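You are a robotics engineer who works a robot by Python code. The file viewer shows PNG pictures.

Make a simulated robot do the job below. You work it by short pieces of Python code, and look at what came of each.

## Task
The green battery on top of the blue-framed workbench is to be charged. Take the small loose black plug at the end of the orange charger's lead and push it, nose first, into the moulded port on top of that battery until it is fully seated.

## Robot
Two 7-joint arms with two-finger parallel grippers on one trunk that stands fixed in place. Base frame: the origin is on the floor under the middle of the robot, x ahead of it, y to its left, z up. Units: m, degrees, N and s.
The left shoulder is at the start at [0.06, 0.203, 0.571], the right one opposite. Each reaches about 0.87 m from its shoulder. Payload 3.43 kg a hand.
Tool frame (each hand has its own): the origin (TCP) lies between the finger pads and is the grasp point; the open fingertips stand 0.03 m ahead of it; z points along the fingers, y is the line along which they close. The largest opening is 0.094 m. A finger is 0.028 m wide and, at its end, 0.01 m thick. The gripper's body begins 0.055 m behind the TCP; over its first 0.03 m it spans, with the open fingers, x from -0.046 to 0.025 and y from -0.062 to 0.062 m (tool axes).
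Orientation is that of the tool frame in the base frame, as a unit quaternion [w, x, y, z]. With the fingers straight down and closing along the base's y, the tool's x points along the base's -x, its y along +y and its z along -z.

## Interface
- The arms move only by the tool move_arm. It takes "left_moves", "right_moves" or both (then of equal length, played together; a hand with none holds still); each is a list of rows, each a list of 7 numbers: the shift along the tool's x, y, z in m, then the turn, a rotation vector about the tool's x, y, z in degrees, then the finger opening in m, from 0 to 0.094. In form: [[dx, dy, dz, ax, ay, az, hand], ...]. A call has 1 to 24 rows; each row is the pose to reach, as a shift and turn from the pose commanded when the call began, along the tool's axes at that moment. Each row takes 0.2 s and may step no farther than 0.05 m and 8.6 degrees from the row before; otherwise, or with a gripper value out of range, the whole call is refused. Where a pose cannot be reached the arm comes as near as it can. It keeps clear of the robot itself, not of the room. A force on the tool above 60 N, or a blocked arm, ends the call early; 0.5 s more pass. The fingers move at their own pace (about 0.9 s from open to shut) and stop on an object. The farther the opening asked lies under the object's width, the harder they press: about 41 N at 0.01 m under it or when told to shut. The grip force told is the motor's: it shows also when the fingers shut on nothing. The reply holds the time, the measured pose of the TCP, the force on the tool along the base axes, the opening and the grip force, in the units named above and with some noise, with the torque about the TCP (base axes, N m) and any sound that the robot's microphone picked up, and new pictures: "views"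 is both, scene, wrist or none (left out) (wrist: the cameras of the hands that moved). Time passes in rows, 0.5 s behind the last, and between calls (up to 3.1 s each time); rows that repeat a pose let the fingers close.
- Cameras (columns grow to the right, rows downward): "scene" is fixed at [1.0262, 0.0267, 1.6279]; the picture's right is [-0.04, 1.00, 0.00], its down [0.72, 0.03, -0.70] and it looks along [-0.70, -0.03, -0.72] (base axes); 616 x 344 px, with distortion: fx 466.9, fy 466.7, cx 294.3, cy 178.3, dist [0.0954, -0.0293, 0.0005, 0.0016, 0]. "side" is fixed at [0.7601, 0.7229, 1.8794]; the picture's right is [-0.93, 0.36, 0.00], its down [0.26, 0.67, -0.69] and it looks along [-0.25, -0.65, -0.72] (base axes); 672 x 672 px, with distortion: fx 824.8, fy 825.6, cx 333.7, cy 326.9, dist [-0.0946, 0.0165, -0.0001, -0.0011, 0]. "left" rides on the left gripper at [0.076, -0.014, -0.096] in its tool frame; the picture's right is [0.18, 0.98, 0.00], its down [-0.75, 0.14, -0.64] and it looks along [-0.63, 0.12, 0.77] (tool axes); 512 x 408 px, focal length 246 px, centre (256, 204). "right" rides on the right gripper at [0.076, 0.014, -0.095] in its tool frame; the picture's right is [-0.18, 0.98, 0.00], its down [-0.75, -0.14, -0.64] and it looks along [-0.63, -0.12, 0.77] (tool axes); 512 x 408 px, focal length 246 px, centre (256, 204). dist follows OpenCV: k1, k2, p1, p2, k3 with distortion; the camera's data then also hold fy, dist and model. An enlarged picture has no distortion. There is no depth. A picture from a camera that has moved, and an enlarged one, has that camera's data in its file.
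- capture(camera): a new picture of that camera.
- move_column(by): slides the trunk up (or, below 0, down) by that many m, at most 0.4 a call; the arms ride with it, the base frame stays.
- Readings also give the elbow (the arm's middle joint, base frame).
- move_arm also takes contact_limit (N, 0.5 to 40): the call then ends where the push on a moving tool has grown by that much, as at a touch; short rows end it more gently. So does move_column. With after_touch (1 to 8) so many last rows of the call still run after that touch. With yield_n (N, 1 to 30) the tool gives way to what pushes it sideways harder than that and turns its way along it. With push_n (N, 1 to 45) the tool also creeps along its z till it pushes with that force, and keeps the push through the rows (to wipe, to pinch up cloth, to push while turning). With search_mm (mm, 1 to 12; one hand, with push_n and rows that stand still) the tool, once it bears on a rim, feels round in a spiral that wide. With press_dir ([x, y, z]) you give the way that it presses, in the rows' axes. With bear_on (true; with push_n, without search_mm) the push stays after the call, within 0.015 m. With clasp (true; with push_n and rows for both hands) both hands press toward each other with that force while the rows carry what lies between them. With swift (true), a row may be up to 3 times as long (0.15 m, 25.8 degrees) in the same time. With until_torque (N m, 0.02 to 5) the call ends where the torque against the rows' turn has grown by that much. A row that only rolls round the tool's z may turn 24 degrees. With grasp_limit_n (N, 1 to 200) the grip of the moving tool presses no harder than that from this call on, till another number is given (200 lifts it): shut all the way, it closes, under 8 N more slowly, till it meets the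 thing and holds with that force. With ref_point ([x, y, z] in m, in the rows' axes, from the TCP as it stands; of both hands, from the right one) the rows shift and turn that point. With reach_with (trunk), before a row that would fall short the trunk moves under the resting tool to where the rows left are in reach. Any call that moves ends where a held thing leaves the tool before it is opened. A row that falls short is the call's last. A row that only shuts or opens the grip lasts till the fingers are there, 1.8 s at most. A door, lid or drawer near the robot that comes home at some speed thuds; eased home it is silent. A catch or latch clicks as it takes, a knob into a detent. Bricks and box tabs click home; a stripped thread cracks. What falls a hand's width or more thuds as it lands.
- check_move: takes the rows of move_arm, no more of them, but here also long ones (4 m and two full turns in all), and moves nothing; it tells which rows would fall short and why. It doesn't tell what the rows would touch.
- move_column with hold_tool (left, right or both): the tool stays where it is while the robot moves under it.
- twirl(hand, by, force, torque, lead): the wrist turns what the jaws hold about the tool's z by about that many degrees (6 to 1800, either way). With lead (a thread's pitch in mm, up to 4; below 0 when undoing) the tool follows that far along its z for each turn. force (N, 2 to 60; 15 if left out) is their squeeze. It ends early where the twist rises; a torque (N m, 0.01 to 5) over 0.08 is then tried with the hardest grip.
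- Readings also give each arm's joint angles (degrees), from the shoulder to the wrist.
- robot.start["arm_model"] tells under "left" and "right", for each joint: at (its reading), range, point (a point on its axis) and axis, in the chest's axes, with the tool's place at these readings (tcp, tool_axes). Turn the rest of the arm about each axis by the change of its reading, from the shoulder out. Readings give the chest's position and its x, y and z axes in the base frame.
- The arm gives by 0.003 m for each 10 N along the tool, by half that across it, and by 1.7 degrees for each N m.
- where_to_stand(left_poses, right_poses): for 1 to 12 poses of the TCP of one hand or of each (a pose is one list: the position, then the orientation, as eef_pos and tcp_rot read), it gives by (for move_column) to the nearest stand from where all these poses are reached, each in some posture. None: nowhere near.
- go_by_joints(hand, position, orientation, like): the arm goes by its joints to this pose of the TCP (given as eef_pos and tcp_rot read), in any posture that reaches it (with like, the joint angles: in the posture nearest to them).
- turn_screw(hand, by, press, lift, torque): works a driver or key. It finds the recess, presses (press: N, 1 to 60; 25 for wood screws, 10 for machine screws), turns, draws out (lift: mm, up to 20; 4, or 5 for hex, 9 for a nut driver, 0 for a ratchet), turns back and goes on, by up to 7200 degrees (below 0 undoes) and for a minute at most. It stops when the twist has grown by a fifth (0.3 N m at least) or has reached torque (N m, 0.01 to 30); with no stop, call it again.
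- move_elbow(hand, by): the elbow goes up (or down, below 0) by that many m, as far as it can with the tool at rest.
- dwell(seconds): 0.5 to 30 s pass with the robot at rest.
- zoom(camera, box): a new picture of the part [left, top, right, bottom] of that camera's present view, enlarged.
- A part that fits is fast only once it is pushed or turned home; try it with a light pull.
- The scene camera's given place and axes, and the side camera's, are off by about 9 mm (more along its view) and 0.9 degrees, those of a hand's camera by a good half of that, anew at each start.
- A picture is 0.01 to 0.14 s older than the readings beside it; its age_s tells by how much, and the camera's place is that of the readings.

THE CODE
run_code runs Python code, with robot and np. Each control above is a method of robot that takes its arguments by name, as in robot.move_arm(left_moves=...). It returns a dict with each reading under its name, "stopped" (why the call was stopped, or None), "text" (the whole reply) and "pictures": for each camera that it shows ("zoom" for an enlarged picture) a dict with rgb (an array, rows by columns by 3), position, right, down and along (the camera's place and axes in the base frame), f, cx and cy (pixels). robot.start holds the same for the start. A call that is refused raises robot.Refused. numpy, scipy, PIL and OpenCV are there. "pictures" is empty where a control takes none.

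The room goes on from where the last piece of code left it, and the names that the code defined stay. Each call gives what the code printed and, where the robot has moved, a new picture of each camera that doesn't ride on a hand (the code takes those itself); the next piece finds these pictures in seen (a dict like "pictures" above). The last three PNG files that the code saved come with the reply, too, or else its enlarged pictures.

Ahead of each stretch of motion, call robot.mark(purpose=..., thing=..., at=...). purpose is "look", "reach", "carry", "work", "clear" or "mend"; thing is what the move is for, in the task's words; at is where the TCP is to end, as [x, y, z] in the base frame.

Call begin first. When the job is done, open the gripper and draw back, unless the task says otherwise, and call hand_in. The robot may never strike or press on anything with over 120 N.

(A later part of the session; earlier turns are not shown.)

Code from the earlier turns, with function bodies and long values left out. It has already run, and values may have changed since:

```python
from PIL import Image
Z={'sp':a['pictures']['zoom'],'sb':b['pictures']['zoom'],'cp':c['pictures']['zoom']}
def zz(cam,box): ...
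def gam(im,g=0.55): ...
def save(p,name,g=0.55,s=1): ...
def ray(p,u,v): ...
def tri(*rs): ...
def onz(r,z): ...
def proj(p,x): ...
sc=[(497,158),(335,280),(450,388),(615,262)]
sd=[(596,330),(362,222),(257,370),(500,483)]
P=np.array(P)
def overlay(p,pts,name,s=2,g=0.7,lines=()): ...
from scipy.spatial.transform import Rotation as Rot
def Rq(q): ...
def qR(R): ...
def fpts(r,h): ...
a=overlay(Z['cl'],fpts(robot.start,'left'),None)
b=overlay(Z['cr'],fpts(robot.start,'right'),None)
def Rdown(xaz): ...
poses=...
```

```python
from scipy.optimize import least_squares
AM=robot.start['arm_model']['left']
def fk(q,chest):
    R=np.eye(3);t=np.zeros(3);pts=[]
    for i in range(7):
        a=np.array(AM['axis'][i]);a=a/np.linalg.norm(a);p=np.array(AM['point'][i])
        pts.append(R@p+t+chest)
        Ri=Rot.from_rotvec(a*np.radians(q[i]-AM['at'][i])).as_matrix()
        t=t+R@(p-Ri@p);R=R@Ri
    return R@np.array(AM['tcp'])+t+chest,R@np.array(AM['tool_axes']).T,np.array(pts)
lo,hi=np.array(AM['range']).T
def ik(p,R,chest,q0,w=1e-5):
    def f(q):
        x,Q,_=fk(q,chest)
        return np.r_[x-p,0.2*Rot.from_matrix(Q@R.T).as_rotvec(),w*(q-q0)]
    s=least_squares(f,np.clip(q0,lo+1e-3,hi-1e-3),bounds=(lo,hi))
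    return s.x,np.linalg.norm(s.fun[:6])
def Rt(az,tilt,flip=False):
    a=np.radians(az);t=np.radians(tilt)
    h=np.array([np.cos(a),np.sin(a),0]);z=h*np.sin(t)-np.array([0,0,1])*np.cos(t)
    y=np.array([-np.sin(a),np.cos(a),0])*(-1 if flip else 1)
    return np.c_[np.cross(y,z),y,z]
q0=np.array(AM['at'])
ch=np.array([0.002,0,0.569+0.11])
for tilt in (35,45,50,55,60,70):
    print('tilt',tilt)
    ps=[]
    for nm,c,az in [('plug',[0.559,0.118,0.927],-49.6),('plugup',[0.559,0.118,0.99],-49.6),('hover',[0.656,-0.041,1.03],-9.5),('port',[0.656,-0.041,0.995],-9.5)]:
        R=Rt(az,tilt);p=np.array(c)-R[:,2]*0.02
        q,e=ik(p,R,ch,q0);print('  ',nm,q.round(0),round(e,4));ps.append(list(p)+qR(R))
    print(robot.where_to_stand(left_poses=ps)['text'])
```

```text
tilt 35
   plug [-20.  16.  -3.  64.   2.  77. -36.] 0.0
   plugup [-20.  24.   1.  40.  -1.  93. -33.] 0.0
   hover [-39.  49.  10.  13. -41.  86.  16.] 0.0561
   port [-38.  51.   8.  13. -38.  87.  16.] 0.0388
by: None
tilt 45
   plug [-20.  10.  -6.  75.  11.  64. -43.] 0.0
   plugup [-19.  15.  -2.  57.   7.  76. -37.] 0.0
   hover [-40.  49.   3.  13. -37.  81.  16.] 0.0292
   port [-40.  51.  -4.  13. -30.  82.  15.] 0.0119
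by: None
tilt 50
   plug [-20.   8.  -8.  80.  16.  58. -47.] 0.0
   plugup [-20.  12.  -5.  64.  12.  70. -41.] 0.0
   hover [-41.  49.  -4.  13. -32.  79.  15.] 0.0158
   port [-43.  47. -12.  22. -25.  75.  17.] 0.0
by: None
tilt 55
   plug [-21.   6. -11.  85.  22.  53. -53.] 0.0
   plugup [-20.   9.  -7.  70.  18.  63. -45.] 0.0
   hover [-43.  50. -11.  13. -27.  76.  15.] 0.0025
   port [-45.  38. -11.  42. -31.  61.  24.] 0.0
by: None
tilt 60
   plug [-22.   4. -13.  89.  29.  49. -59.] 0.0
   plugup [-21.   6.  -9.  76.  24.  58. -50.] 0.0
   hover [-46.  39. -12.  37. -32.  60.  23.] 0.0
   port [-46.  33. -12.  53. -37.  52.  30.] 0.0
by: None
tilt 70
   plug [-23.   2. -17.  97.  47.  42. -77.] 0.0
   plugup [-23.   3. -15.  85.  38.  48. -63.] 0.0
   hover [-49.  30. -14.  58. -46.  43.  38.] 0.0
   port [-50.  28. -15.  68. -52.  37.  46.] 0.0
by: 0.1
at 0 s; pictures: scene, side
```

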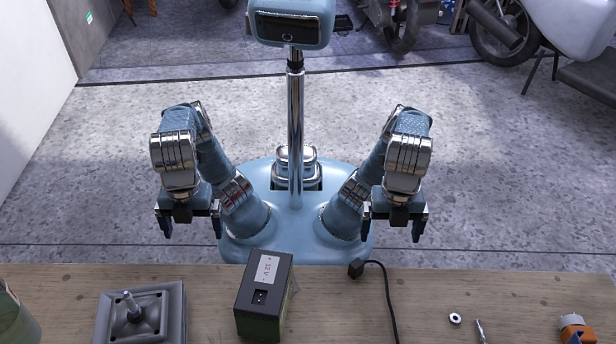

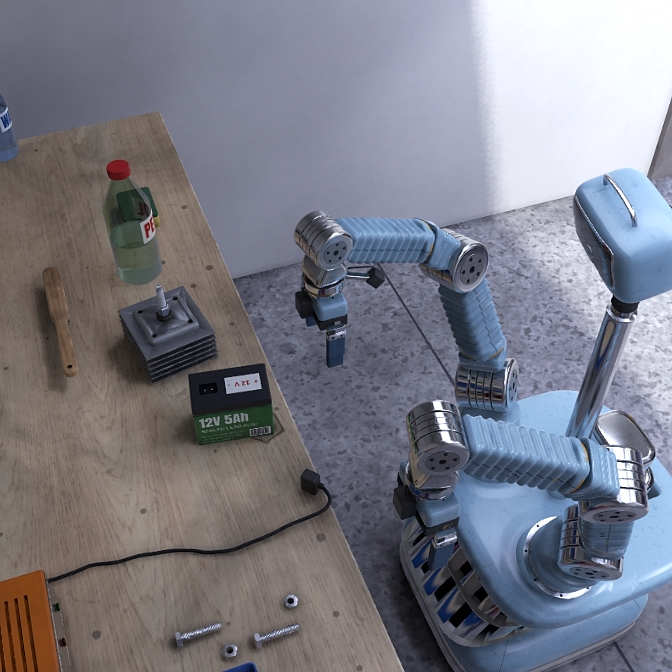

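```python
OBS=[]  # (cam, pic, name, u, v, sigma_px, toolpose or None)
def pose(r,h='left'): return np.array(r[h+'_eef_pos'],float),Rq(r[h+'_tcp_rot'])
def ob(cam,pic,name,u,v,s=1,tp=None,sig=0.3,hp=None):
    # sig in mm at the point
    OBS.append(dict(cam=cam,pic={k:v_ for k,v_ in pic.items() if k!='rgb'},name=name,u=u/s,v=v/s,tp=tp,sig=sig,hp=hp))
PL=pose(robot.start,'left');PR=pose(robot.start,'right')
for i,(s,t) in enumerate(zip([(381,110),(602,147),(305,372),(535,411)],[(464,215),(485,373),(191,256),(211,414)])):
    ob('scene',Z['cb'],f'port{i}',*s,s=1.5,sig=0.1 if i<3 else 0.4);ob('side',Z['sport'],f'port{i}',*t,sig=0.1)
for i,(s,t) in enumerate([((471,219),(392,321)),((443,321),(286,337))]):
    ob('scene',Z['cb'],f'pin{i}',*s,s=1.5,sig=0.1);ob('side',Z['sport'],f'pin{i}',*t,sig=0.1)
for i,(s,t) in enumerate(zip([(497,158),(335,280),(450,388),(615,262)],[(596,330),(362,222),(257,370),(500,483)])):
    ob('scene',Z['cp'],f'plug{i}',*s,s=2,sig=0.7);ob('side',Z['sp'],f'plug{i}',*t,s=1.5,sig=0.7)
for i,(s,t) in enumerate(zip([(591,73),(719,93),(671,280),(538,258)],[(483,140),(499,235),(287,268),(273,170)])):
    ob('scene',Z['c_b3'],f'lab{i}',*s,s=2,sig=0.25);ob('side',Z['sb'],f'lab{i}',*t,sig=0.25)
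ob('scene',Z['c_b2'],'knot',212,161,1.5);ob('side',Z['s_b2'],'knot',950,108,1.5)
ob('scene',Z['c_b2'],'nut',523,364,1.5);ob('side',Z['s_b2'],'nut',761,509,1.5)
ob('scene',Z['c_b2'],'knot3',595,226,1.5);ob('side',Z['sch'],'knot3',1062,869,1.6,sig=0.6)
ob('scene',Z['c_b3'],'knot2',796,604,2,sig=0.5);ob('side',Z['sb'],'knot2',217,615,sig=0.5)
for pic,tp,d in [(Z['cl'],PL,{'T_tipm':(288,597),'T_tipp':(826,604),'T_s0':(404,311),'T_s1':(512,312),'T_s3':(883,316)}),
                 (Z['cr'],PR,{'T_tipm':(390,581),'T_tipp':(918,589),'T_s0':(318,294),'T_s2':(682,299),'T_s3':(789,301)})]:
    for n,uv in d.items(): ob('scene',pic,n,*uv,s=2,tp=tp,sig=0.5)
for pic,tp,d in [(Z['sl'],PL,{'T_s0':(130,110),'T_s2':(298,435),'T_s3':(348,533),'T_c0':(514,687),'T_c1':(606,654)}),
                 (Z['sr'],PR,{'T_tipm':(281,522),'T_s2':(348,424),'T_s3':(387,497),'T_c0':(536,634),'T_c1':(621,609)})]:
    for n,uv in d.items(): ob('side',pic,n,*uv,s=1.5,tp=tp,sig=0.5)
INIT={'T_tipm':[-.014,-.047,.03],'T_tipp':[-.014,.047,.03],'T_s0':[-.022,-.04,-.06],'T_s1':[-.022,-.022,-.06],'T_s2':[-.022,.022,-.06],'T_s3':[-.022,.04,-.06],'T_c0':[-.008,.062,-.05],'T_c1':[.008,.062,-.05]}
CAL={c:np.zeros(6) for c in('scene','side','left')}
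def corr(pic,cam,hp=None,cal=None):
    c=(cal or CAL)[cam];B=hp[1] if hp is not None else np.eye(3)
    D=Rot.from_rotvec(B@c[3:]).as_matrix();o=dict(pic)
    o['position']=np.array(pic['position'])+B@c[:3]
    for k in('right','down','along'): o[k]=D@np.array(pic[k])
    return o
def extra(X):
    r=[]
    m=np.array([1,-1,1])
    for a,b in [('T_s0','T_s3'),('T_s1','T_s2'),('T_tipm','T_tipp')]: r+=list((X[a]-m*X[b])/1e-4)
    r+=list((X['T_s0']-X['T_s1'])[[0,2]]/1e-4)
    r+=list((X['T_c0']-np.array([-1,1,1])*X['T_c1'])/1e-4)
    r+=list((X['T_tipp']-np.array([-.013,.047,.03]))/np.array([1e-3,1e-3,7e-4]))
    zs=np.array([X[n][2] for n in X if n[:3] in('por','lab')]);r+=list((zs-zs.mean())/2e-4)
    zs=np.array([X[n][2] for n in X if n[:4]=='knot']);r+=list((zs-zs.mean())/2e-4)
    return r
EX=[extra]
def BA():
    names=sorted({o['name'] for o in OBS})
    for n in names:
        if n not in INIT: INIT[n]=tri(*[ray(o['pic'],o['u'],o['v']) for o in OBS if o['name']==n])[0]
    cams=list(CAL)
    def un(x): return {c:x[6*i:6*i+6] for i,c in enumerate(cams)},{n:x[18+3*i:21+3*i] for i,n in enumerate(names)}
    def f(x):
        cal,X=un(x);r=[]
        for o in OBS:
            p=corr(o['pic'],o['cam'],o['hp'],cal);w=X[o['name']]
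            if o['tp'] is not None: w=o['tp'][0]+o['tp'][1]@w
            r+=list((proj(p,w)-[o['u'],o['v']])/p['f']*((w-p['position'])@p['along'])*1000/o['sig'])
        for c in cams:
            k=0.55 if c=='left' else 1
            r+=list(cal[c][:3]/(0.007*k))+list(cal[c][3:]/np.radians(0.6*k))
        for e in EX: r+=e(X)
        return np.array(r)
    x0=np.concatenate([CAL[c] for c in cams]+[INIT[n] for n in names])
    s=least_squares(f,x0,x_scale=1e-3)
    cal,X=un(s.x);CAL.update(cal);INIT.update(X)
    res=s.fun[:2*len(OBS)].reshape(-1,2)
    print('cost',s.cost,'n',len(OBS),[(o['cam'],o['name'],r.round(1)) for o,r in zip(OBS,res) if np.abs(r).max()>2.5])
    for c in cams: print(c,CAL[c][:3]*1000,np.degrees(CAL[c][3:]))
    return X
X=BA()
for n in X: print(n,X[n])
```

```text
cost 8.637808737463374 n 56 []
scene [ -6.5056  -1.149  -11.9762] [-0.3274 -0.3362 -1.0183]
side [1.6109 5.6267 5.0906] [-0.2038  0.0965  0.1594]
left [0. 0. 0.] [ 0. -0. -0.]
T_c0 [-0.0075  0.0636 -0.0491]
T_c1 [ 0.0075  0.0636 -0.0492]
T_s0 [-0.0242 -0.0394 -0.064 ]
T_s1 [-0.0242 -0.0217 -0.0641]
T_s2 [-0.0242  0.0217 -0.0641]
T_s3 [-0.0242  0.0394 -0.0641]
T_tipm [-0.0135 -0.0479  0.0299]
T_tipp [-0.0134  0.0479  0.0299]
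knot [0.5766 0.1945 0.9008]
knot2 [0.6713 0.0072 0.9008]
knot3 [0.5962 0.3035 0.9008]
lab0 [ 0.5839 -0.0417  0.9854]
lab1 [ 0.5891 -0.012   0.9855]
lab2 [ 0.6381 -0.0202  0.9854]
lab3 [ 0.6331 -0.05    0.9855]
nut [0.645  0.2704 0.9093]
pin0 [ 0.6555 -0.0381  0.9835]
pin1 [ 0.6653 -0.0398  0.9835]
plug0 [0.5495 0.1207 0.9327]
plug1 [0.564  0.1037 0.9324]
plug2 [0.5768 0.1143 0.9327]
plug3 [0.5618 0.1317 0.9326]
port0 [ 0.646  -0.0466  0.9854]
port1 [ 0.6493 -0.0271  0.9854]
port2 [ 0.6714 -0.051   0.9854]
port3 [ 0.6745 -0.0314  0.9855]
at 0 s; pictures: none, as the robot has not moved
```

```python
def grasp_pose(c,zb,az,tilt,low=0.012,ahead=0.004):
    R=Rt(az,tilt);h=np.array([np.cos(np.radians(az)),np.sin(np.radians(az)),0])
    corner=np.array([c[0],c[1],zb+low])+h*ahead
    return corner-R@np.array([0.014,0,0.03]),R
ch=np.array([0.002,0,0.569+0.12])
for tilt in (58,60,62,64,66,68,70):
    print('tilt',tilt);ps=[]
    for nm,c,zb,az in [('plug',[0.563,0.1176],0.901,-49.6),('hover',[0.6603,-0.039],1.005,-9.5),('port',[0.6603,-0.039],0.977,-9.5)]:
        p,R=grasp_pose(c,zb,az,tilt)
        q,e=ik(p,R,ch,q0);print('  ',nm,p,q.round(0),round(e,4),'cam',p+R@[0.076,-0.014,-0.096]);ps.append(list(p)+qR(R))
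    print(robot.where_to_stand(left_poses=ps)['text'])
cc=corr(Z['c_b2'],'scene');print('edge',onz(ray(cc,150/1.5,78/1.5),0.9),onz(ray(cc,900/1.5,88/1.5),0.9))
cs=corr(Z['sch'],'side');print('charger exit',onz(ray(cs,165/1.6,771/1.6),0.915))
```

```text
tilt 58
   plug [0.5539 0.1283 0.9408] [-20.   6. -11.  88.  27.  50. -57.] 0.0 cam [0.4644 0.2119 0.9272]
   hover [ 0.6465 -0.0367  1.0448] [-44.  42. -12.  30. -29.  65.  20.] 0.0 cam [ 0.5241 -0.0304  1.0312]
   port [ 0.6465 -0.0367  1.0168] [-45.  37. -12.  46. -33.  56.  26.] 0.0 cam [ 0.5241 -0.0304  1.0032]
by: None
tilt 60
   plug [0.5533 0.129  0.9401] [-20.   5. -12.  90.  30.  48. -60.] 0.0 cam [0.4641 0.2122 0.9223]
   hover [ 0.6455 -0.0365  1.0441] [-45.  39. -12.  38. -32.  59.  23.] 0.0 cam [ 0.5237 -0.0303  1.0263]
   port [ 0.6455 -0.0365  1.0161] [-46.  35. -12.  50. -36.  53.  29.] 0.0 cam [ 0.5237 -0.0303  0.9983]
by: None
tilt 62
   plug [0.5527 0.1297 0.9394] [-21.   4. -13.  91.  33.  46. -64.] 0.0 cam [0.464  0.2124 0.9174]
   hover [ 0.6446 -0.0364  1.0434] [-46.  36. -12.  43. -35.  55.  26.] 0.0 cam [ 0.5235 -0.0303  1.0214]
   port [ 0.6446 -0.0364  1.0154] [-46.  33. -12.  54. -38.  49.  32.] 0.0 cam [ 0.5235 -0.0303  0.9934]
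by: None
tilt 64
   plug [0.5521 0.1304 0.9387] [-21.   4. -14.  93.  37.  45. -67.] 0.0 cam [0.4639 0.2124 0.9125]
   hover [ 0.6437 -0.0362  1.0427] [-47.  34. -13.  48. -37.  51.  29.] 0.0 cam [ 0.5234 -0.0303  1.0165]
   port [ 0.6437 -0.0362  1.0147] [-47.  32. -13.  58. -41.  46.  34.] 0.0 cam [ 0.5234 -0.0303  0.9885]
by: None
tilt 66
   plug [0.5515 0.1311 0.938 ] [-21.   3. -15.  95.  41.  44. -71.] 0.0 cam [0.464  0.2123 0.9076]
   hover [ 0.6428 -0.0361  1.042 ] [-47.  33. -13.  52. -40.  48.  32.] 0.0 cam [ 0.5235 -0.0303  1.0116]
   port [ 0.6428 -0.0361  1.014 ] [-48.  30. -14.  61. -44.  43.  38.] 0.0 cam [ 0.5235 -0.0303  0.9836]
by: None
tilt 68
   plug [0.551  0.1317 0.9372] [-22.   3. -16.  96.  45.  43. -75.] 0.0 cam [0.4642 0.2121 0.9027]
   hover [ 0.642  -0.0359  1.0412] [-48.  31. -14.  56. -43.  44.  35.] 0.0 cam [ 0.5238 -0.0304  1.0067]
   port [ 0.642  -0.0359  1.0132] [-49.  29. -14.  64. -47.  40.  41.] 0.0 cam [ 0.5238 -0.0304  0.9787]
by: None
tilt 70
   plug [0.5504 0.1324 0.9364] [-22.   2. -17.  98.  49.  42. -79.] 0.0 cam [0.4644 0.2118 0.8978]
   hover [ 0.6412 -0.0358  1.0404] [-49.  30. -14.  59. -46.  41.  39.] 0.0 cam [ 0.5242 -0.0304  1.0018]
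   port [ 0.6412 -0.0358  1.0124] [-49.  28. -15.  67. -51.  37.  45.] 0.0 cam [ 0.5242 -0.0304  0.9738]
by: 0.1
edge [0.5472 0.1794 0.9   ] [0.5461 0.4073 0.9   ]
charger exit [0.9277 0.1397 0.915 ]
at 0 s; pictures: scene, side
```

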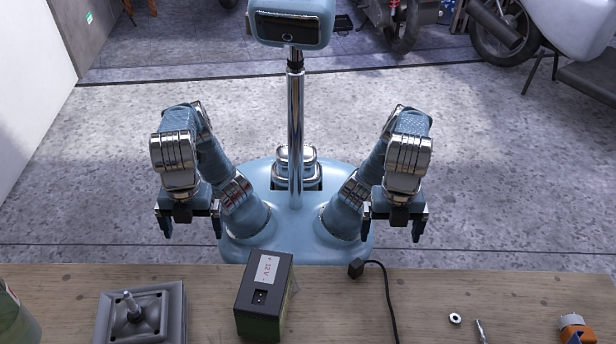

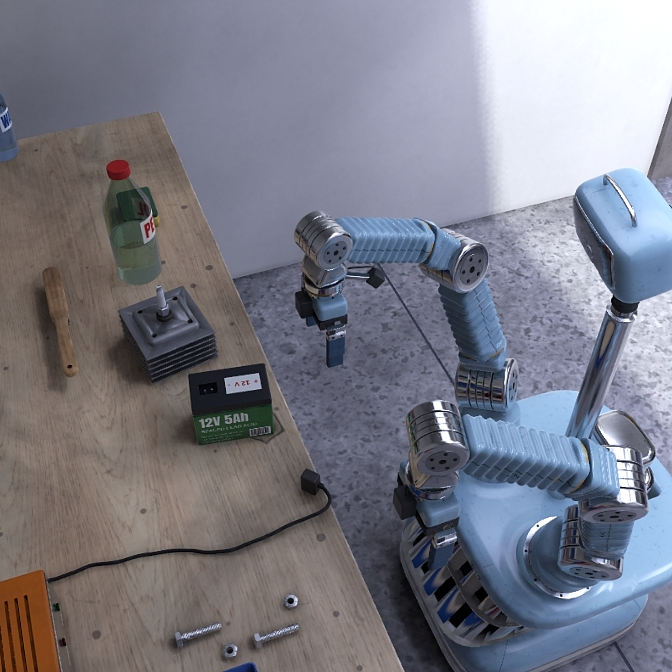

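```python
robot.mark(purpose='reach',thing='the small black plug',at=[0.553,0.130,0.939])
r=robot.move_column(by=0.12);print(r['text'])
def rows_to(P0,poses,hands):
    p0,R0=P0
    if np.isscalar(hands): hands=[hands]*len(poses)
    return [list(R0.T@(p-p0))+list(np.degrees(Rot.from_matrix(R0.T@R).as_rotvec()))+[h] for (p,R),h in zip(poses,hands)]
for tilt in (58,60,62,65):
    ps=[grasp_pose(c,zb,az,tilt) for c,zb,az in [([0.563,0.1176],0.901,-49.6),([0.563,0.1176],1.0,-49.6),([0.6603,-0.039],1.01,-9.5),([0.6603,-0.039],0.977,-9.5)]]
    print(tilt,robot.check_move(left_moves=rows_to(pose(r),ps,0.05))['text'])
```

```text
time: 1.9
left_eef_pos: [0.4248, 0.2031, 0.9762]
left_tcp_rot: [-0.001, -0.001, 1.0, 0.0]
left_wrist_force: [0.3, 0.6, -0.3]
left_moment: [-0.03, 0.0, -0.04]
left_gripper_width: 0.094
left_gripper_force: 0.1
left_joint angles: [-33.6, 12.9, -12.0, 58.8, -17.7, 115.1, 15.1]
left_elbow: [0.158, 0.2645, 1.0193]
right_eef_pos: [0.4231, -0.2038, 0.9766]
right_tcp_rot: [-0.001, -0.001, 1.0, 0.0]
right_wrist_force: [-0.8, 0.6, -0.9]
right_moment: [0.0, 0.03, 0.0]
right_gripper_width: 0.0939
right_gripper_force: 0.0
right_joint angles: [-45.6, 14.0, -29.2, 58.6, -13.7, 114.4, 11.6]
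right_elbow: [0.1508, -0.2473, 1.0204]
trunk travel left (down, up): [-0.246, 0.004]
chest position: [0.0006, -0.0007, 0.6898]
chest axes: [[1.0, 0.0, -0.0021], [0.0, 1.0, 0.0], [0.0021, 0.0, 1.0]]
58 every row is in reach
60 every row is in reach
62 every row is in reach
65 every row is in reach
at 2 s; pictures: scene, side
```

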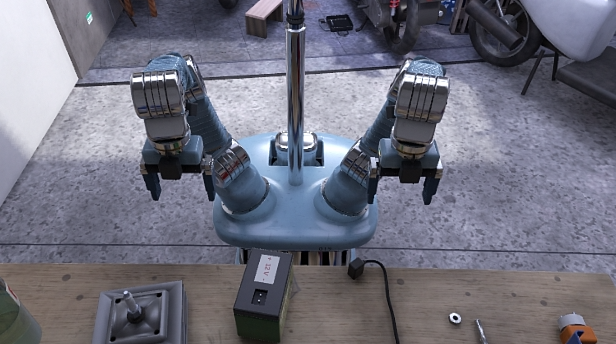

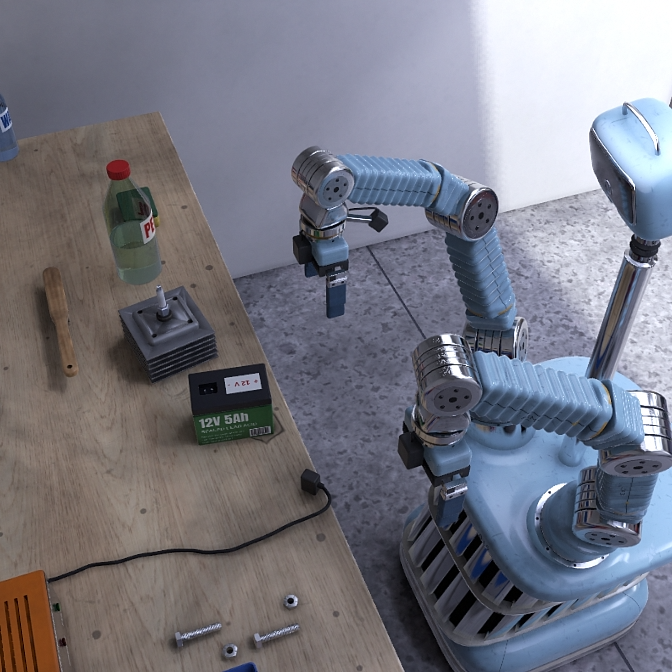

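```python
TILT=61
def interp(A,B,n,ease=True):
    out=[];rv=Rot.from_matrix(A[1].T@B[1]).as_rotvec()
    for i in range(1,n+1):
        s=i/n
        if ease: s=0.4*s+0.6*(3*s*s-2*s**3)
        out.append((A[0]+(B[0]-A[0])*s,A[1]@Rot.from_rotvec(rv*s).as_matrix()))
    return out
G=grasp_pose([0.563,0.1176],0.901,-49.6,TILT)
PRE=(G[0]-0.035*G[1][:,2]+[0,0,0.02],G[1])
CMD=pose(r)
ps=interp(CMD,PRE,14)
rows=rows_to(CMD,ps,list(np.linspace(0.09,0.044,14)))
print(robot.check_move(left_moves=rows)['text'])
robot.mark(purpose='reach',thing='the small black plug',at=list(G[0]))
r=robot.move_arm(left_moves=rows,views='wrist');CMD=PRE;print(r['text'],PRE[0],qR(PRE[1]))
L1=r['pictures']['left'];r1=r
overlay(L1,[X[f'plug{i}'] for i in range(4)],'a.png',s=2,g=0.7);
```

```text
every row is in reach
time: 5.8
left_eef_pos: [0.5312, 0.1528, 0.9781]
left_tcp_rot: [0.46, 0.363, 0.782, -0.214]
left_wrist_force: [0.2, 0.2, 0.3]
left_moment: [0.03, 0.02, -0.01]
left_gripper_width: 0.0437
left_gripper_force: 0.0
left_joint angles: [-22.3, 1.1, -14.3, 85.9, 28.1, 54.0, -57.4]
left_elbow: [0.1026, 0.3127, 1.0151]
right_eef_pos: [0.4244, -0.2019, 0.9765]
right_tcp_rot: [-0.001, -0.001, 1.0, 0.0]
right_wrist_force: [0.0, 1.0, 0.3]
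right_moment: [-0.02, 0.01, 0.0]
right_gripper_width: 0.0939
right_gripper_force: 0.0
right_joint angles: [-45.5, 14.1, -29.2, 58.3, -13.6, 114.6, 11.6]
right_elbow: [0.1533, -0.2496, 1.0203]
left joints allow a turn about the tool's z of: [110.0, -230.0]
trunk travel left (down, up): [-0.246, 0.004]
chest position: [0.0005, -0.0005, 0.6897]
chest axes: [[1.0, 0.0, -0.0018], [0.0, 1.0, -0.0002], [0.0018, 0.0002, 1.0]] [0.5331 0.1527 0.9768] [np.float64(0.4607318953871882), np.float64(0.36141214564354923), np.float64(0.7821675466960352), np.float64(-0.212888023265191)]
at 6 s; pictures: scene, side, a.png
```

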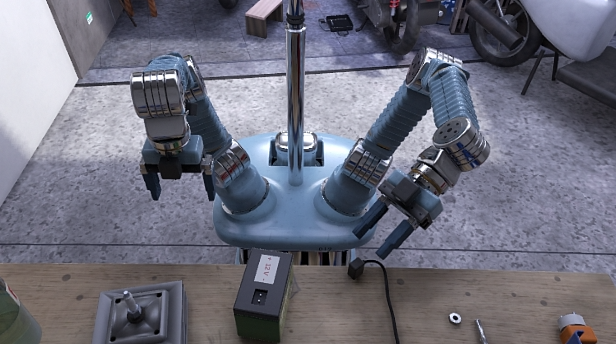

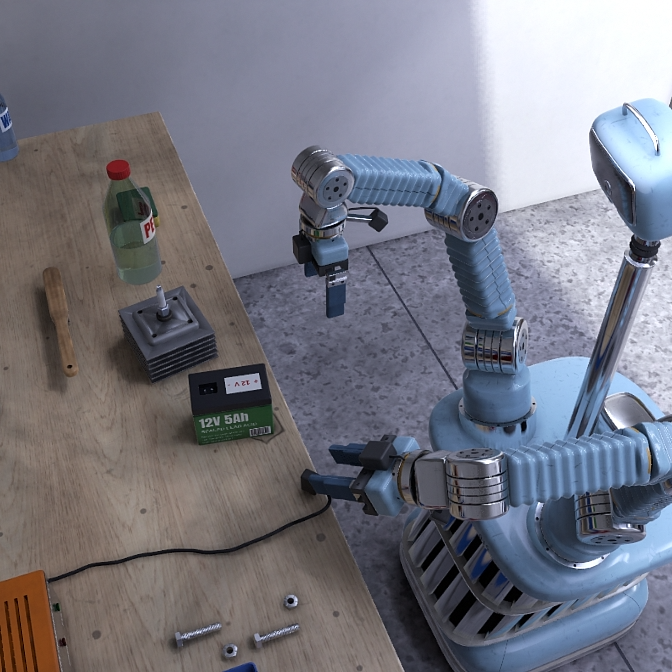

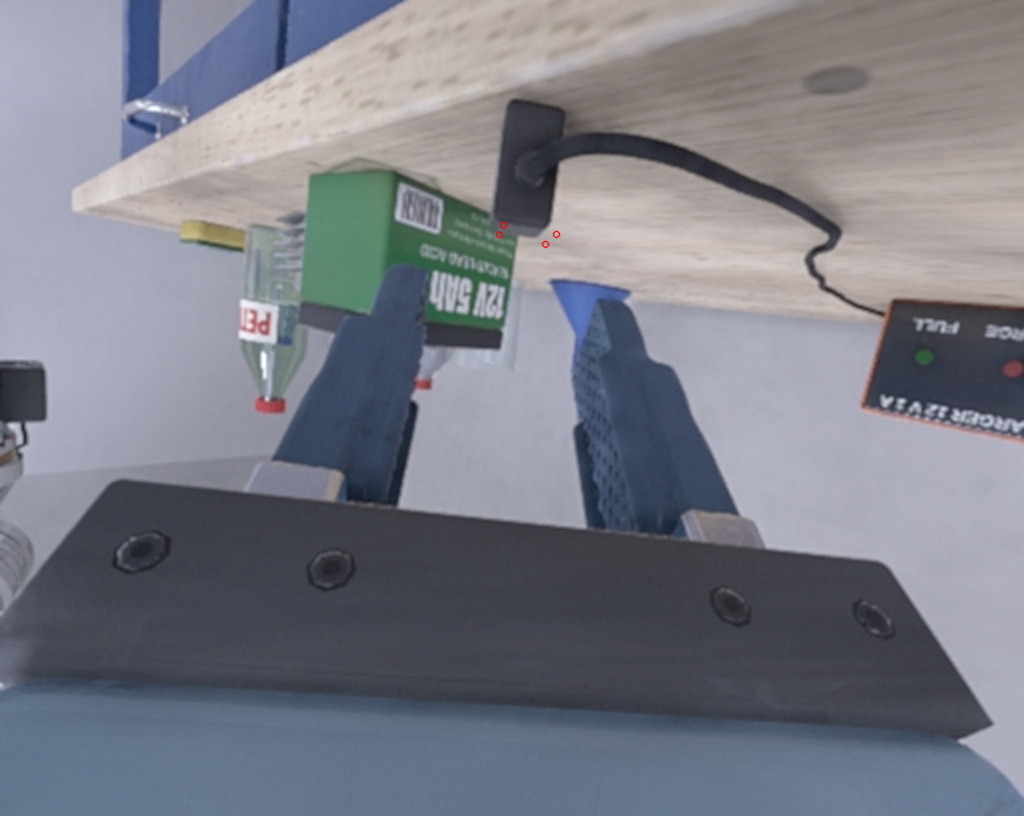

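```python
Z['l1p']=zz('left',[215,40,315,120])
Z['c1']=zz('scene',[330,190,490,280])
Z['s1']=zz('side',[295,420,405,530])
Z['l1f']=zz('left',[170,100,350,243])
print({k:v for k,v in Z['l1p'].items() if k!='rgb'},{k:v for k,v in L1.items() if k!='rgb'})
P1=pose(r1)
def tpts(P,w):
    return [P[0]+P[1]@np.array(x) for x in [X['T_s0'],X['T_s1'],X['T_s2'],X['T_s3']]+[[a*0.0135,b*(w/2+0.0009),0.03] for a in(-1,1) for b in (-1,1)]+[X[n]-[0,0.047-w/2,0] for n in('T_c0','T_c1')]]
overlay(Z['l1p'],[X[f'plug{i}'] for i in range(4)],'a.png',s=2,g=0.6)
overlay(corr(Z['c1'],'scene'),tpts(P1,0.0437),'b.png',s=2);overlay(corr(Z['s1'],'side'),tpts(P1,0.0437),'c.png',s=1.5);
```

```text
{'position': array([0.4423, 0.2364, 0.9595]), 'right': array([ 0.6929,  0.7028, -0.1611]), 'down': array([-0.0186,  0.2408,  0.9704]), 'along': array([ 0.7208, -0.6693,  0.1799]), 'f': 1256.3, 'cx': 210.1, 'cy': 836.4, 'age_s': 0.119} {'position': array([0.4423, 0.2364, 0.9595]), 'right': array([ 0.6929,  0.7028, -0.1611]), 'down': array([-0.0186,  0.2408,  0.9704]), 'along': array([ 0.7208, -0.6693,  0.1799]), 'f': 246.3, 'cx': 256.0, 'cy': 204.0, 'age_s': 0.119}
at 6 s; pictures: a.png, b.png, c.png
```

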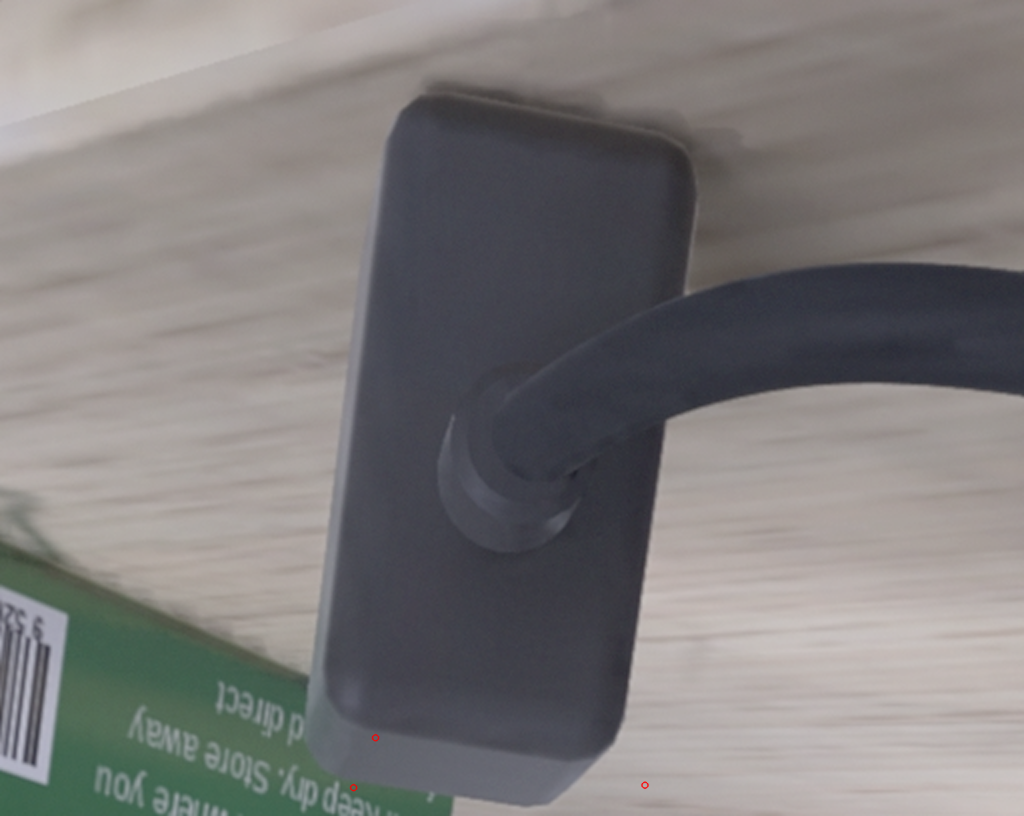

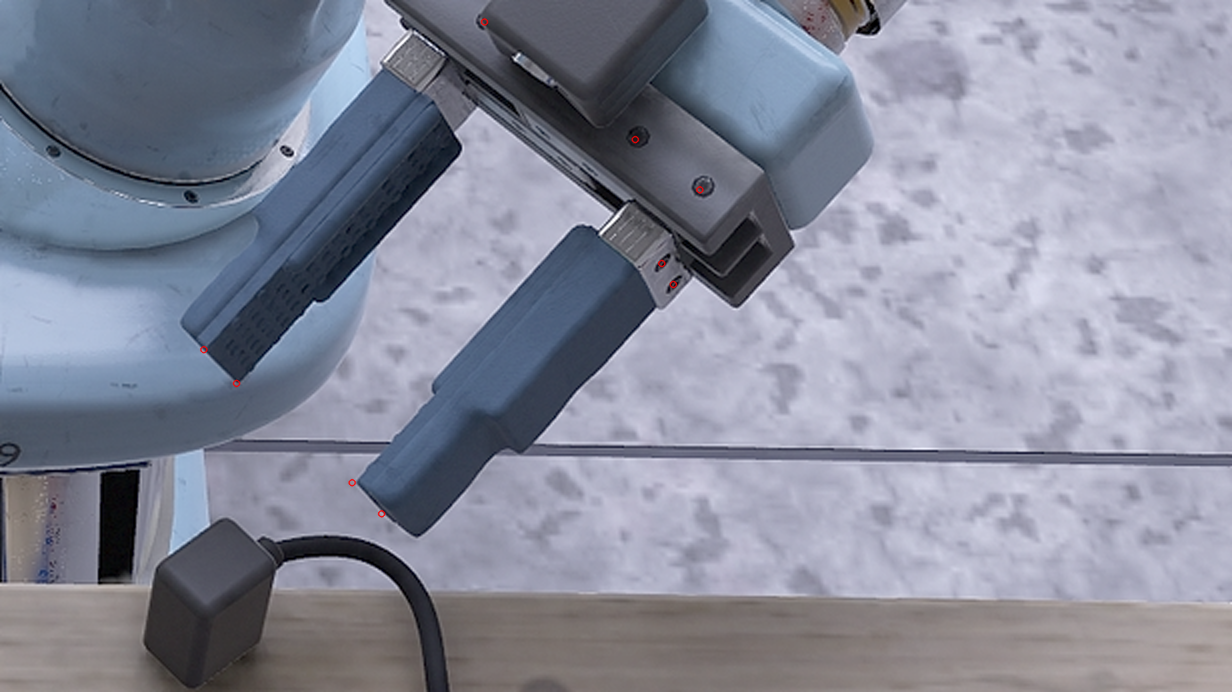

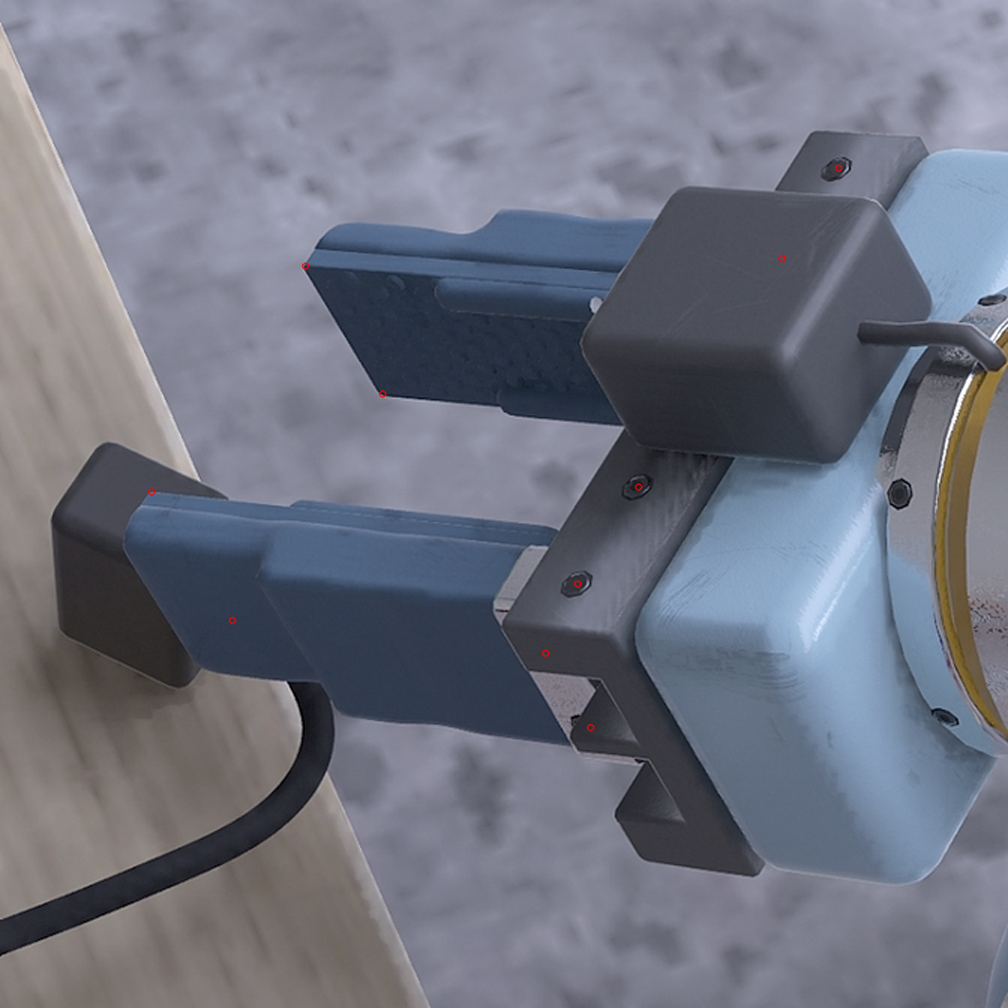

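```python
import cv2
for n,uv in {'T_s2':(639,136),'T_s3':(704,186)}.items(): ob('scene',Z['c1'],n,*uv,s=2,tp=P1,sig=0.5)
for n,uv in {'T_s0':(836,169),'T_s2':(636,487),'T_s3':(576,584)}.items(): ob('side',Z['s1'],n,*uv,s=1.5,tp=P1,sig=0.5)
for i,uv in enumerate([(141,551),(330,568),(730,606),(873,619)]):
    ob('left',L1,f'T_b{i}',*uv,s=2,tp=P1,hp=P1,sig=0.2);INIT[f'T_b{i}']=X[f'T_s{i}']*[-1,1,1]
ob('left',L1,'knot',836,80,s=2,hp=P1,sig=0.7)
ob('left',L1,'T_f44m',427,268,s=2,tp=P1,hp=P1,sig=0.6);ob('left',L1,'T_f44p',599,298,s=2,tp=P1,hp=P1,sig=0.6)
ob('scene',Z['c1'],'T_f44m',239,383,s=2,tp=P1,sig=0.5);ob('side',Z['s1'],'T_f44m',381,395,s=1.5,tp=P1,sig=0.5)
INIT['T_f44m']=[0.0135,-0.0227,0.03];INIT['T_f44p']=[0.0135,0.0227,0.03]
EX.append(lambda X:[v for i in range(4) for v in (X[f'T_b{i}']-X[f'T_s{i}']*[-1,1,1])/2e-4]+list((X['T_f44m']-X['T_f44p']*[1,-1,1])/1e-4))
X=BA()
for n in X:
    if n[:2] in('po','pl','kn','pi') or n[:3]=='T_f': print(n,X[n])
from scipy.ndimage import map_coordinates,gaussian_filter
def rb_outline(pic,c,R,dims,rad,n=200):
    # support-function outline of rounded box in image
    cs=[c+R@((np.array(dims)/2-rad)*[a,b,d]) for a in(-1,1) for b in(-1,1) for d in(-1,1)]
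    pts=[]
    for q in cs:
        v=q-pic['position'];v/=np.linalg.norm(v);e1=np.cross(v,pic['down']);e1/=np.linalg.norm(e1);e2=np.cross(v,e1)
        t=np.linspace(0,2*np.pi,48,endpoint=False)
        w=q+rad*(np.outer(np.cos(t),e1)+np.outer(np.sin(t),e2))-pic['position'];z=w@pic['along']
        pts.append(np.c_[pic['cx']+pic['f']*(w@pic['right'])/z,pic['cy']+pic['f']*(w@pic['down'])/z])
    pts=np.vstack(pts)
    from scipy.spatial import ConvexHull
    H=ConvexHull(pts);return pts[H.vertices],H.equations
def edge_pts(pic,poly,rng=12,step=6,thr=4):
    g=gaussian_filter(pic['rgb'].astype(float).mean(2),1.0)
    P=np.vstack([poly,poly[:1]]);L=np.r_[0,np.cumsum(np.linalg.norm(np.diff(P,axis=0),axis=1))];out=[];cen=poly.mean(0)
    at=lambda s:np.array([np.interp(s%L[-1],L,P[:,0]),np.interp(s%L[-1],L,P[:,1])])
    for s in np.arange(0,L[-1],step):
        p=at(s);t=at(s+2)-at(s-2);t/=np.linalg.norm(t);n=np.array([t[1],-t[0]]);n*=np.sign(n@(p-cen))
        d=np.arange(-rng,rng,0.25);q=p+np.outer(d,n)
        v=map_coordinates(g,[q[:,1]-0.5,q[:,0]-0.5],order=3,mode='nearest',prefilter=False);gr=np.gradient(v,0.25);k=gr.argmax()
        if gr[k]>thr and 1<k<len(d)-2: out.append(q[k])
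    return np.array(out)
def Rz(a): return Rot.from_euler('z',a,degrees=True).as_matrix()
pics=[corr(Z['cp'],'scene'),corr(Z['sp'],'side'),corr(Z['l1p'],'left',P1)]
x=np.array([0.563,0.1176,0.917,-49.6,0.023,0.017,0.033,0.0025,0,0,0,0])
def model(x,i):
    c=x[:3].copy()
    if i==2: c=c+pics[2]['right']*x[8]+pics[2]['down']*x[9]
    if i==1: c=c+pics[1]['right']*x[10]+pics[1]['down']*x[11]
    return rb_outline(pics[i],c,Rz(x[3]),x[4:7],x[7])
for rng in(16,8,4):
    E=[edge_pts(p,model(x,i)[0],rng) for i,p in enumerate(pics)]
    def f(x):
        r=[]
        for i,p in enumerate(pics):
            eq=model(x,i)[1];r+=list((E[i]@eq[:,:2].T+eq[:,2]).max(1)/p['f']*((x[:3]-p['position'])@p['along'])*1e4)
        return np.r_[r,x[8:]/5e-4]
    s=least_squares(f,x,x_scale=[1e-3]*3+[1]+[1e-3]*8,loss='cauchy');x=s.x;print((x*1000).round(2),np.median(np.abs(s.fun)))
PLUG=x.copy()
ims=[]
for i,p in enumerate(pics):
    im=gam(p['rgb']).copy();cv2.polylines(im,[((model(x,i)[0]-0.5)*16).astype(np.int32)],True,(0,255,0),1,cv2.LINE_AA,4);Image.fromarray(im).save('abc'[i]+'.png')
```

```text
cost 13.859268106134516 n 70 []
scene [ -4.8335  -4.465  -13.7332] [-0.1906 -0.1778 -1.1485]
side [1.0511 6.032  5.349 ] [-0.2138  0.0755  0.1674]
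left [-4.1729  2.2519  4.9908] [-0.1633  0.0708  0.185 ]
T_f44m [ 0.0136 -0.0229  0.03  ]
T_f44p [0.0136 0.0229 0.0299]
knot [0.5762 0.194  0.8998]
knot2 [0.671  0.0065 0.8998]
knot3 [0.5959 0.3032 0.8998]
pin0 [ 0.6552 -0.0391  0.9824]
pin1 [ 0.665  -0.0408  0.9824]
plug0 [0.5491 0.1202 0.9319]
plug1 [0.5636 0.1031 0.9315]
plug2 [0.5764 0.1137 0.9318]
plug3 [0.5614 0.1311 0.9318]
port0 [ 0.6457 -0.0476  0.9844]
port1 [ 0.649  -0.0281  0.9844]
port2 [ 0.6712 -0.052   0.9844]
port3 [ 0.6742 -0.0324  0.9844]
[   561.89    117.17    915.54 -49933.49     23.92     17.41     33.42      2.88      0.08      2.01     -0.93     -0.69] 0.6496996719505524
[   561.83    117.19    915.44 -49945.11     23.91     17.4      33.4       2.87      0.08      2.13     -1.       -0.74] 0.6094155801326636
[   562.22    117.11    916.06 -49960.1      23.91     17.43     33.41      2.92      0.02      1.4      -0.59     -0.45] 0.4538294534413569
at 6 s; pictures: a.png, b.png, c.png
```

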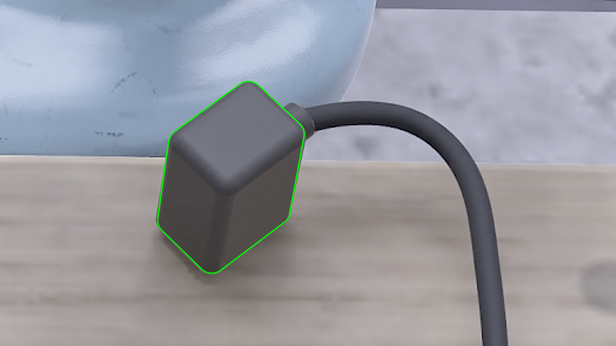

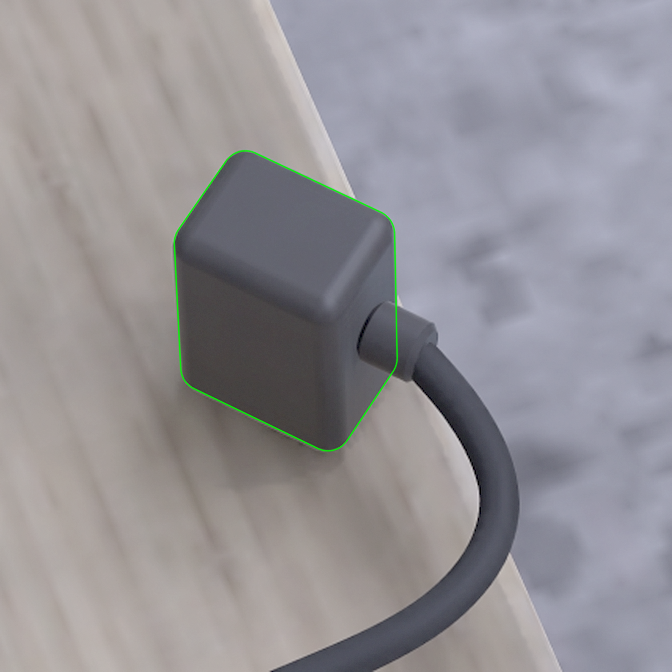

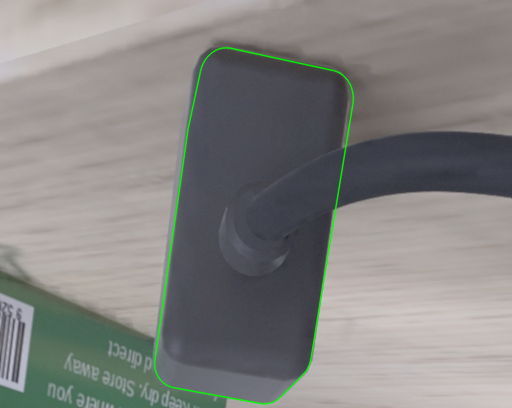

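```python
G=grasp_pose([0.5625,0.1171],0.8998,-50.0,TILT,low=0.013,ahead=0.004)
ps=interp(pose(r),G,7)
rows=rows_to(pose(r),ps,[0.044,0.044,0.044,0.04,0.036,0.032,0.032])
robot.mark(purpose='reach',thing='the small black plug',at=list(G[0]))
r=robot.move_arm(left_moves=rows)
def show(r): print('\n'.join(l for l in r['text'].split('\n') if not l.startswith(('right','chest axes','trunk'))),'\nstopped:',r['stopped'])
show(r);e=G[1].T@(pose(r)[0]-G[0]);print(G[0],e)
if r['stopped'] is None and abs(e[1])<0.0015 and np.linalg.norm(e)<0.0025:
    r=robot.move_arm(left_moves=[[0,0,0,0,0,0,0.022],[0,0,0,0,0,0,0.0]],views='wrist');show(r)
r2=r;P2=pose(r)
Z['l2']=zz('left',[205,95,305,175]);Z['c2']=zz('scene',[325,238,405,288]);Z['s2']=zz('side',[285,450,345,510])
save(Z['l2'],'a.png',s=2);save(Z['c2'],'b.png',s=1.5);save(Z['s2'],'c.png')
```

```text
time: 7.6
left_eef_pos: [0.5548, 0.1271, 0.9409]
left_tcp_rot: [0.461, 0.363, 0.782, -0.213]
left_wrist_force: [0.0, -0.4, -0.4]
left_moment: [-0.04, 0.01, 0.01]
left_gripper_width: 0.0317
left_gripper_force: 0.1
left_joint angles: [-22.1, 4.5, -13.6, 90.2, 31.8, 47.2, -62.0]
left_elbow: [0.1218, 0.3081, 1.0142]
left joints allow a turn about the tool's z of: [110.0, -230.0]
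chest position: [0.0006, -0.0006, 0.6897] 
stopped: None
[0.5526 0.1289 0.9396] [-0.0025  0.0005  0.0018]
at 8 s; pictures: scene, side, a.png, b.png, c.png
```

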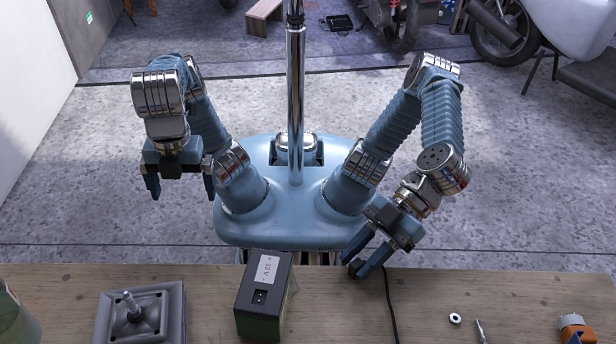

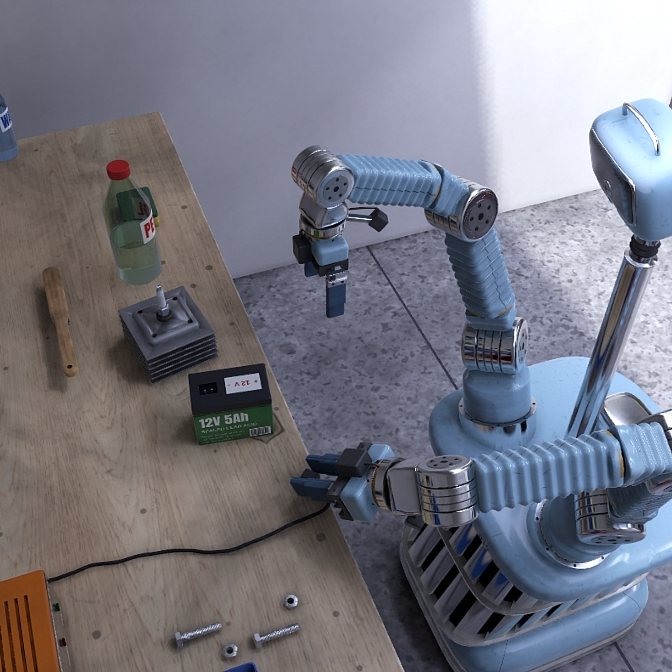

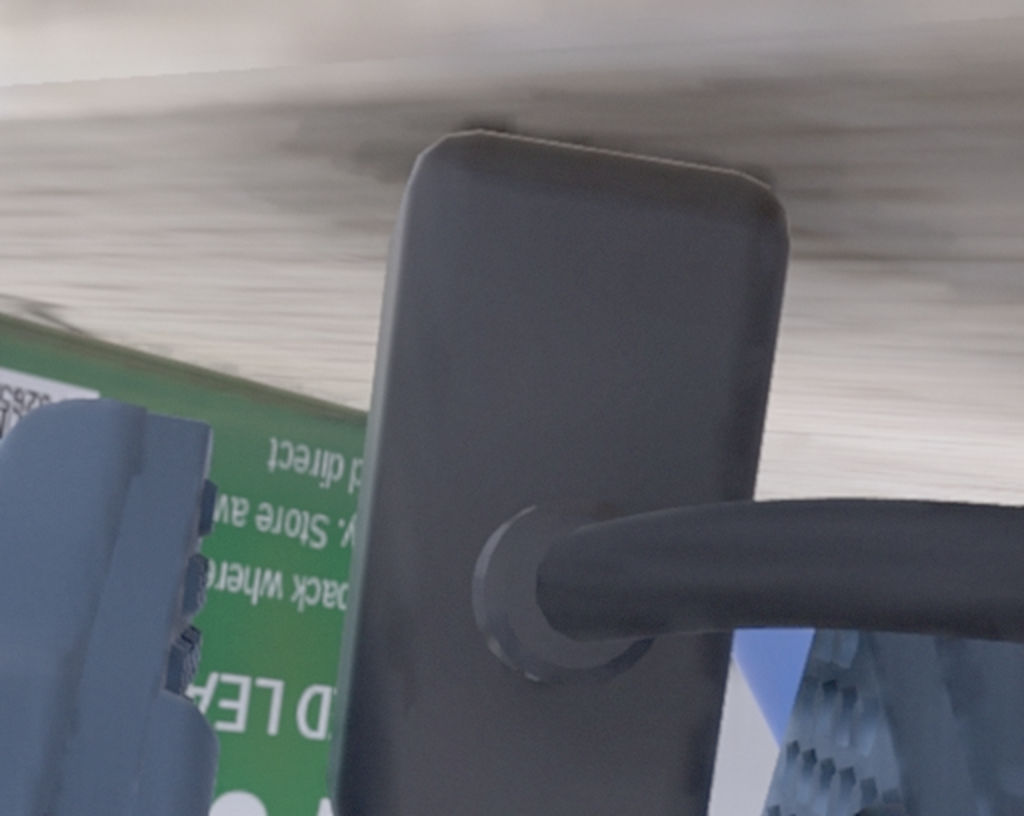

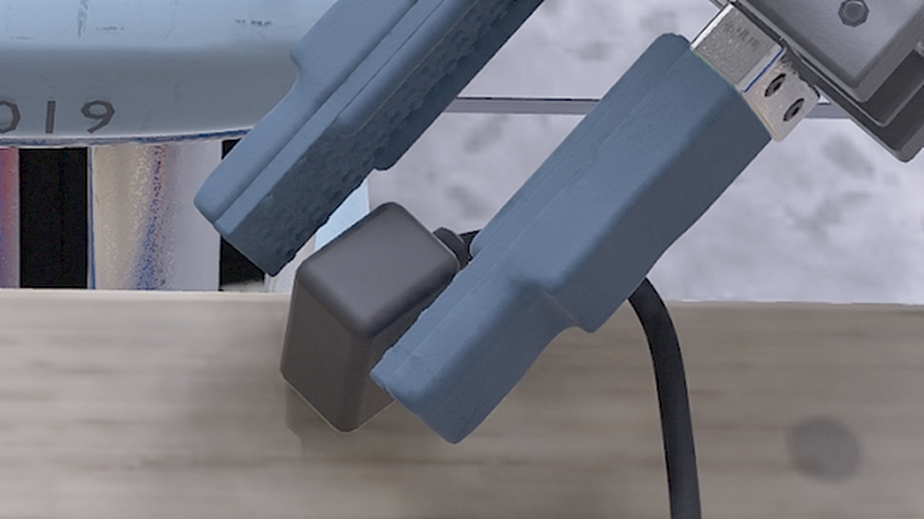

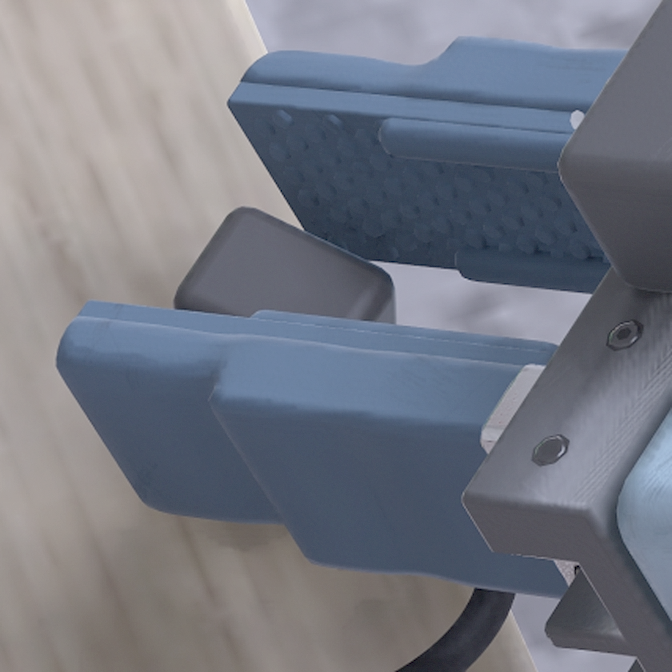

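```python
d=[0.0018,-0.0003,-0.0006]
r=robot.move_arm(left_moves=[d+[0,0,0,0.026],d+[0,0,0,0.0]]);show(r)
r3=r;P3=pose(r)
Z['l3']=zz('left',[195,100,325,204]);Z['c3']=zz('scene',[325,238,405,288]);Z['s3']=zz('side',[285,450,345,510])
save(Z['l3'],'a.png',s=2);save(Z['c3'],'b.png',s=1.5);save(Z['s3'],'c.png')
```

```text
time: 8.3
left_eef_pos: [0.5526, 0.1271, 0.9395]
left_tcp_rot: [0.461, 0.363, 0.781, -0.214]
left_wrist_force: [-0.3, -0.6, 2.6]
left_moment: [-0.03, -0.01, 0.0]
left_gripper_width: 0.0166
left_gripper_force: 41.1
left_joint angles: [-22.0, 4.3, -13.6, 90.6, 32.0, 47.1, -62.3]
left_elbow: [0.121, 0.3056, 1.0167]
left joints allow a turn about the tool's z of: [110.0, -230.0]
chest position: [0.0005, -0.0006, 0.6898] 
stopped: None
at 8 s; pictures: scene, side, a.png, b.png, c.png
```

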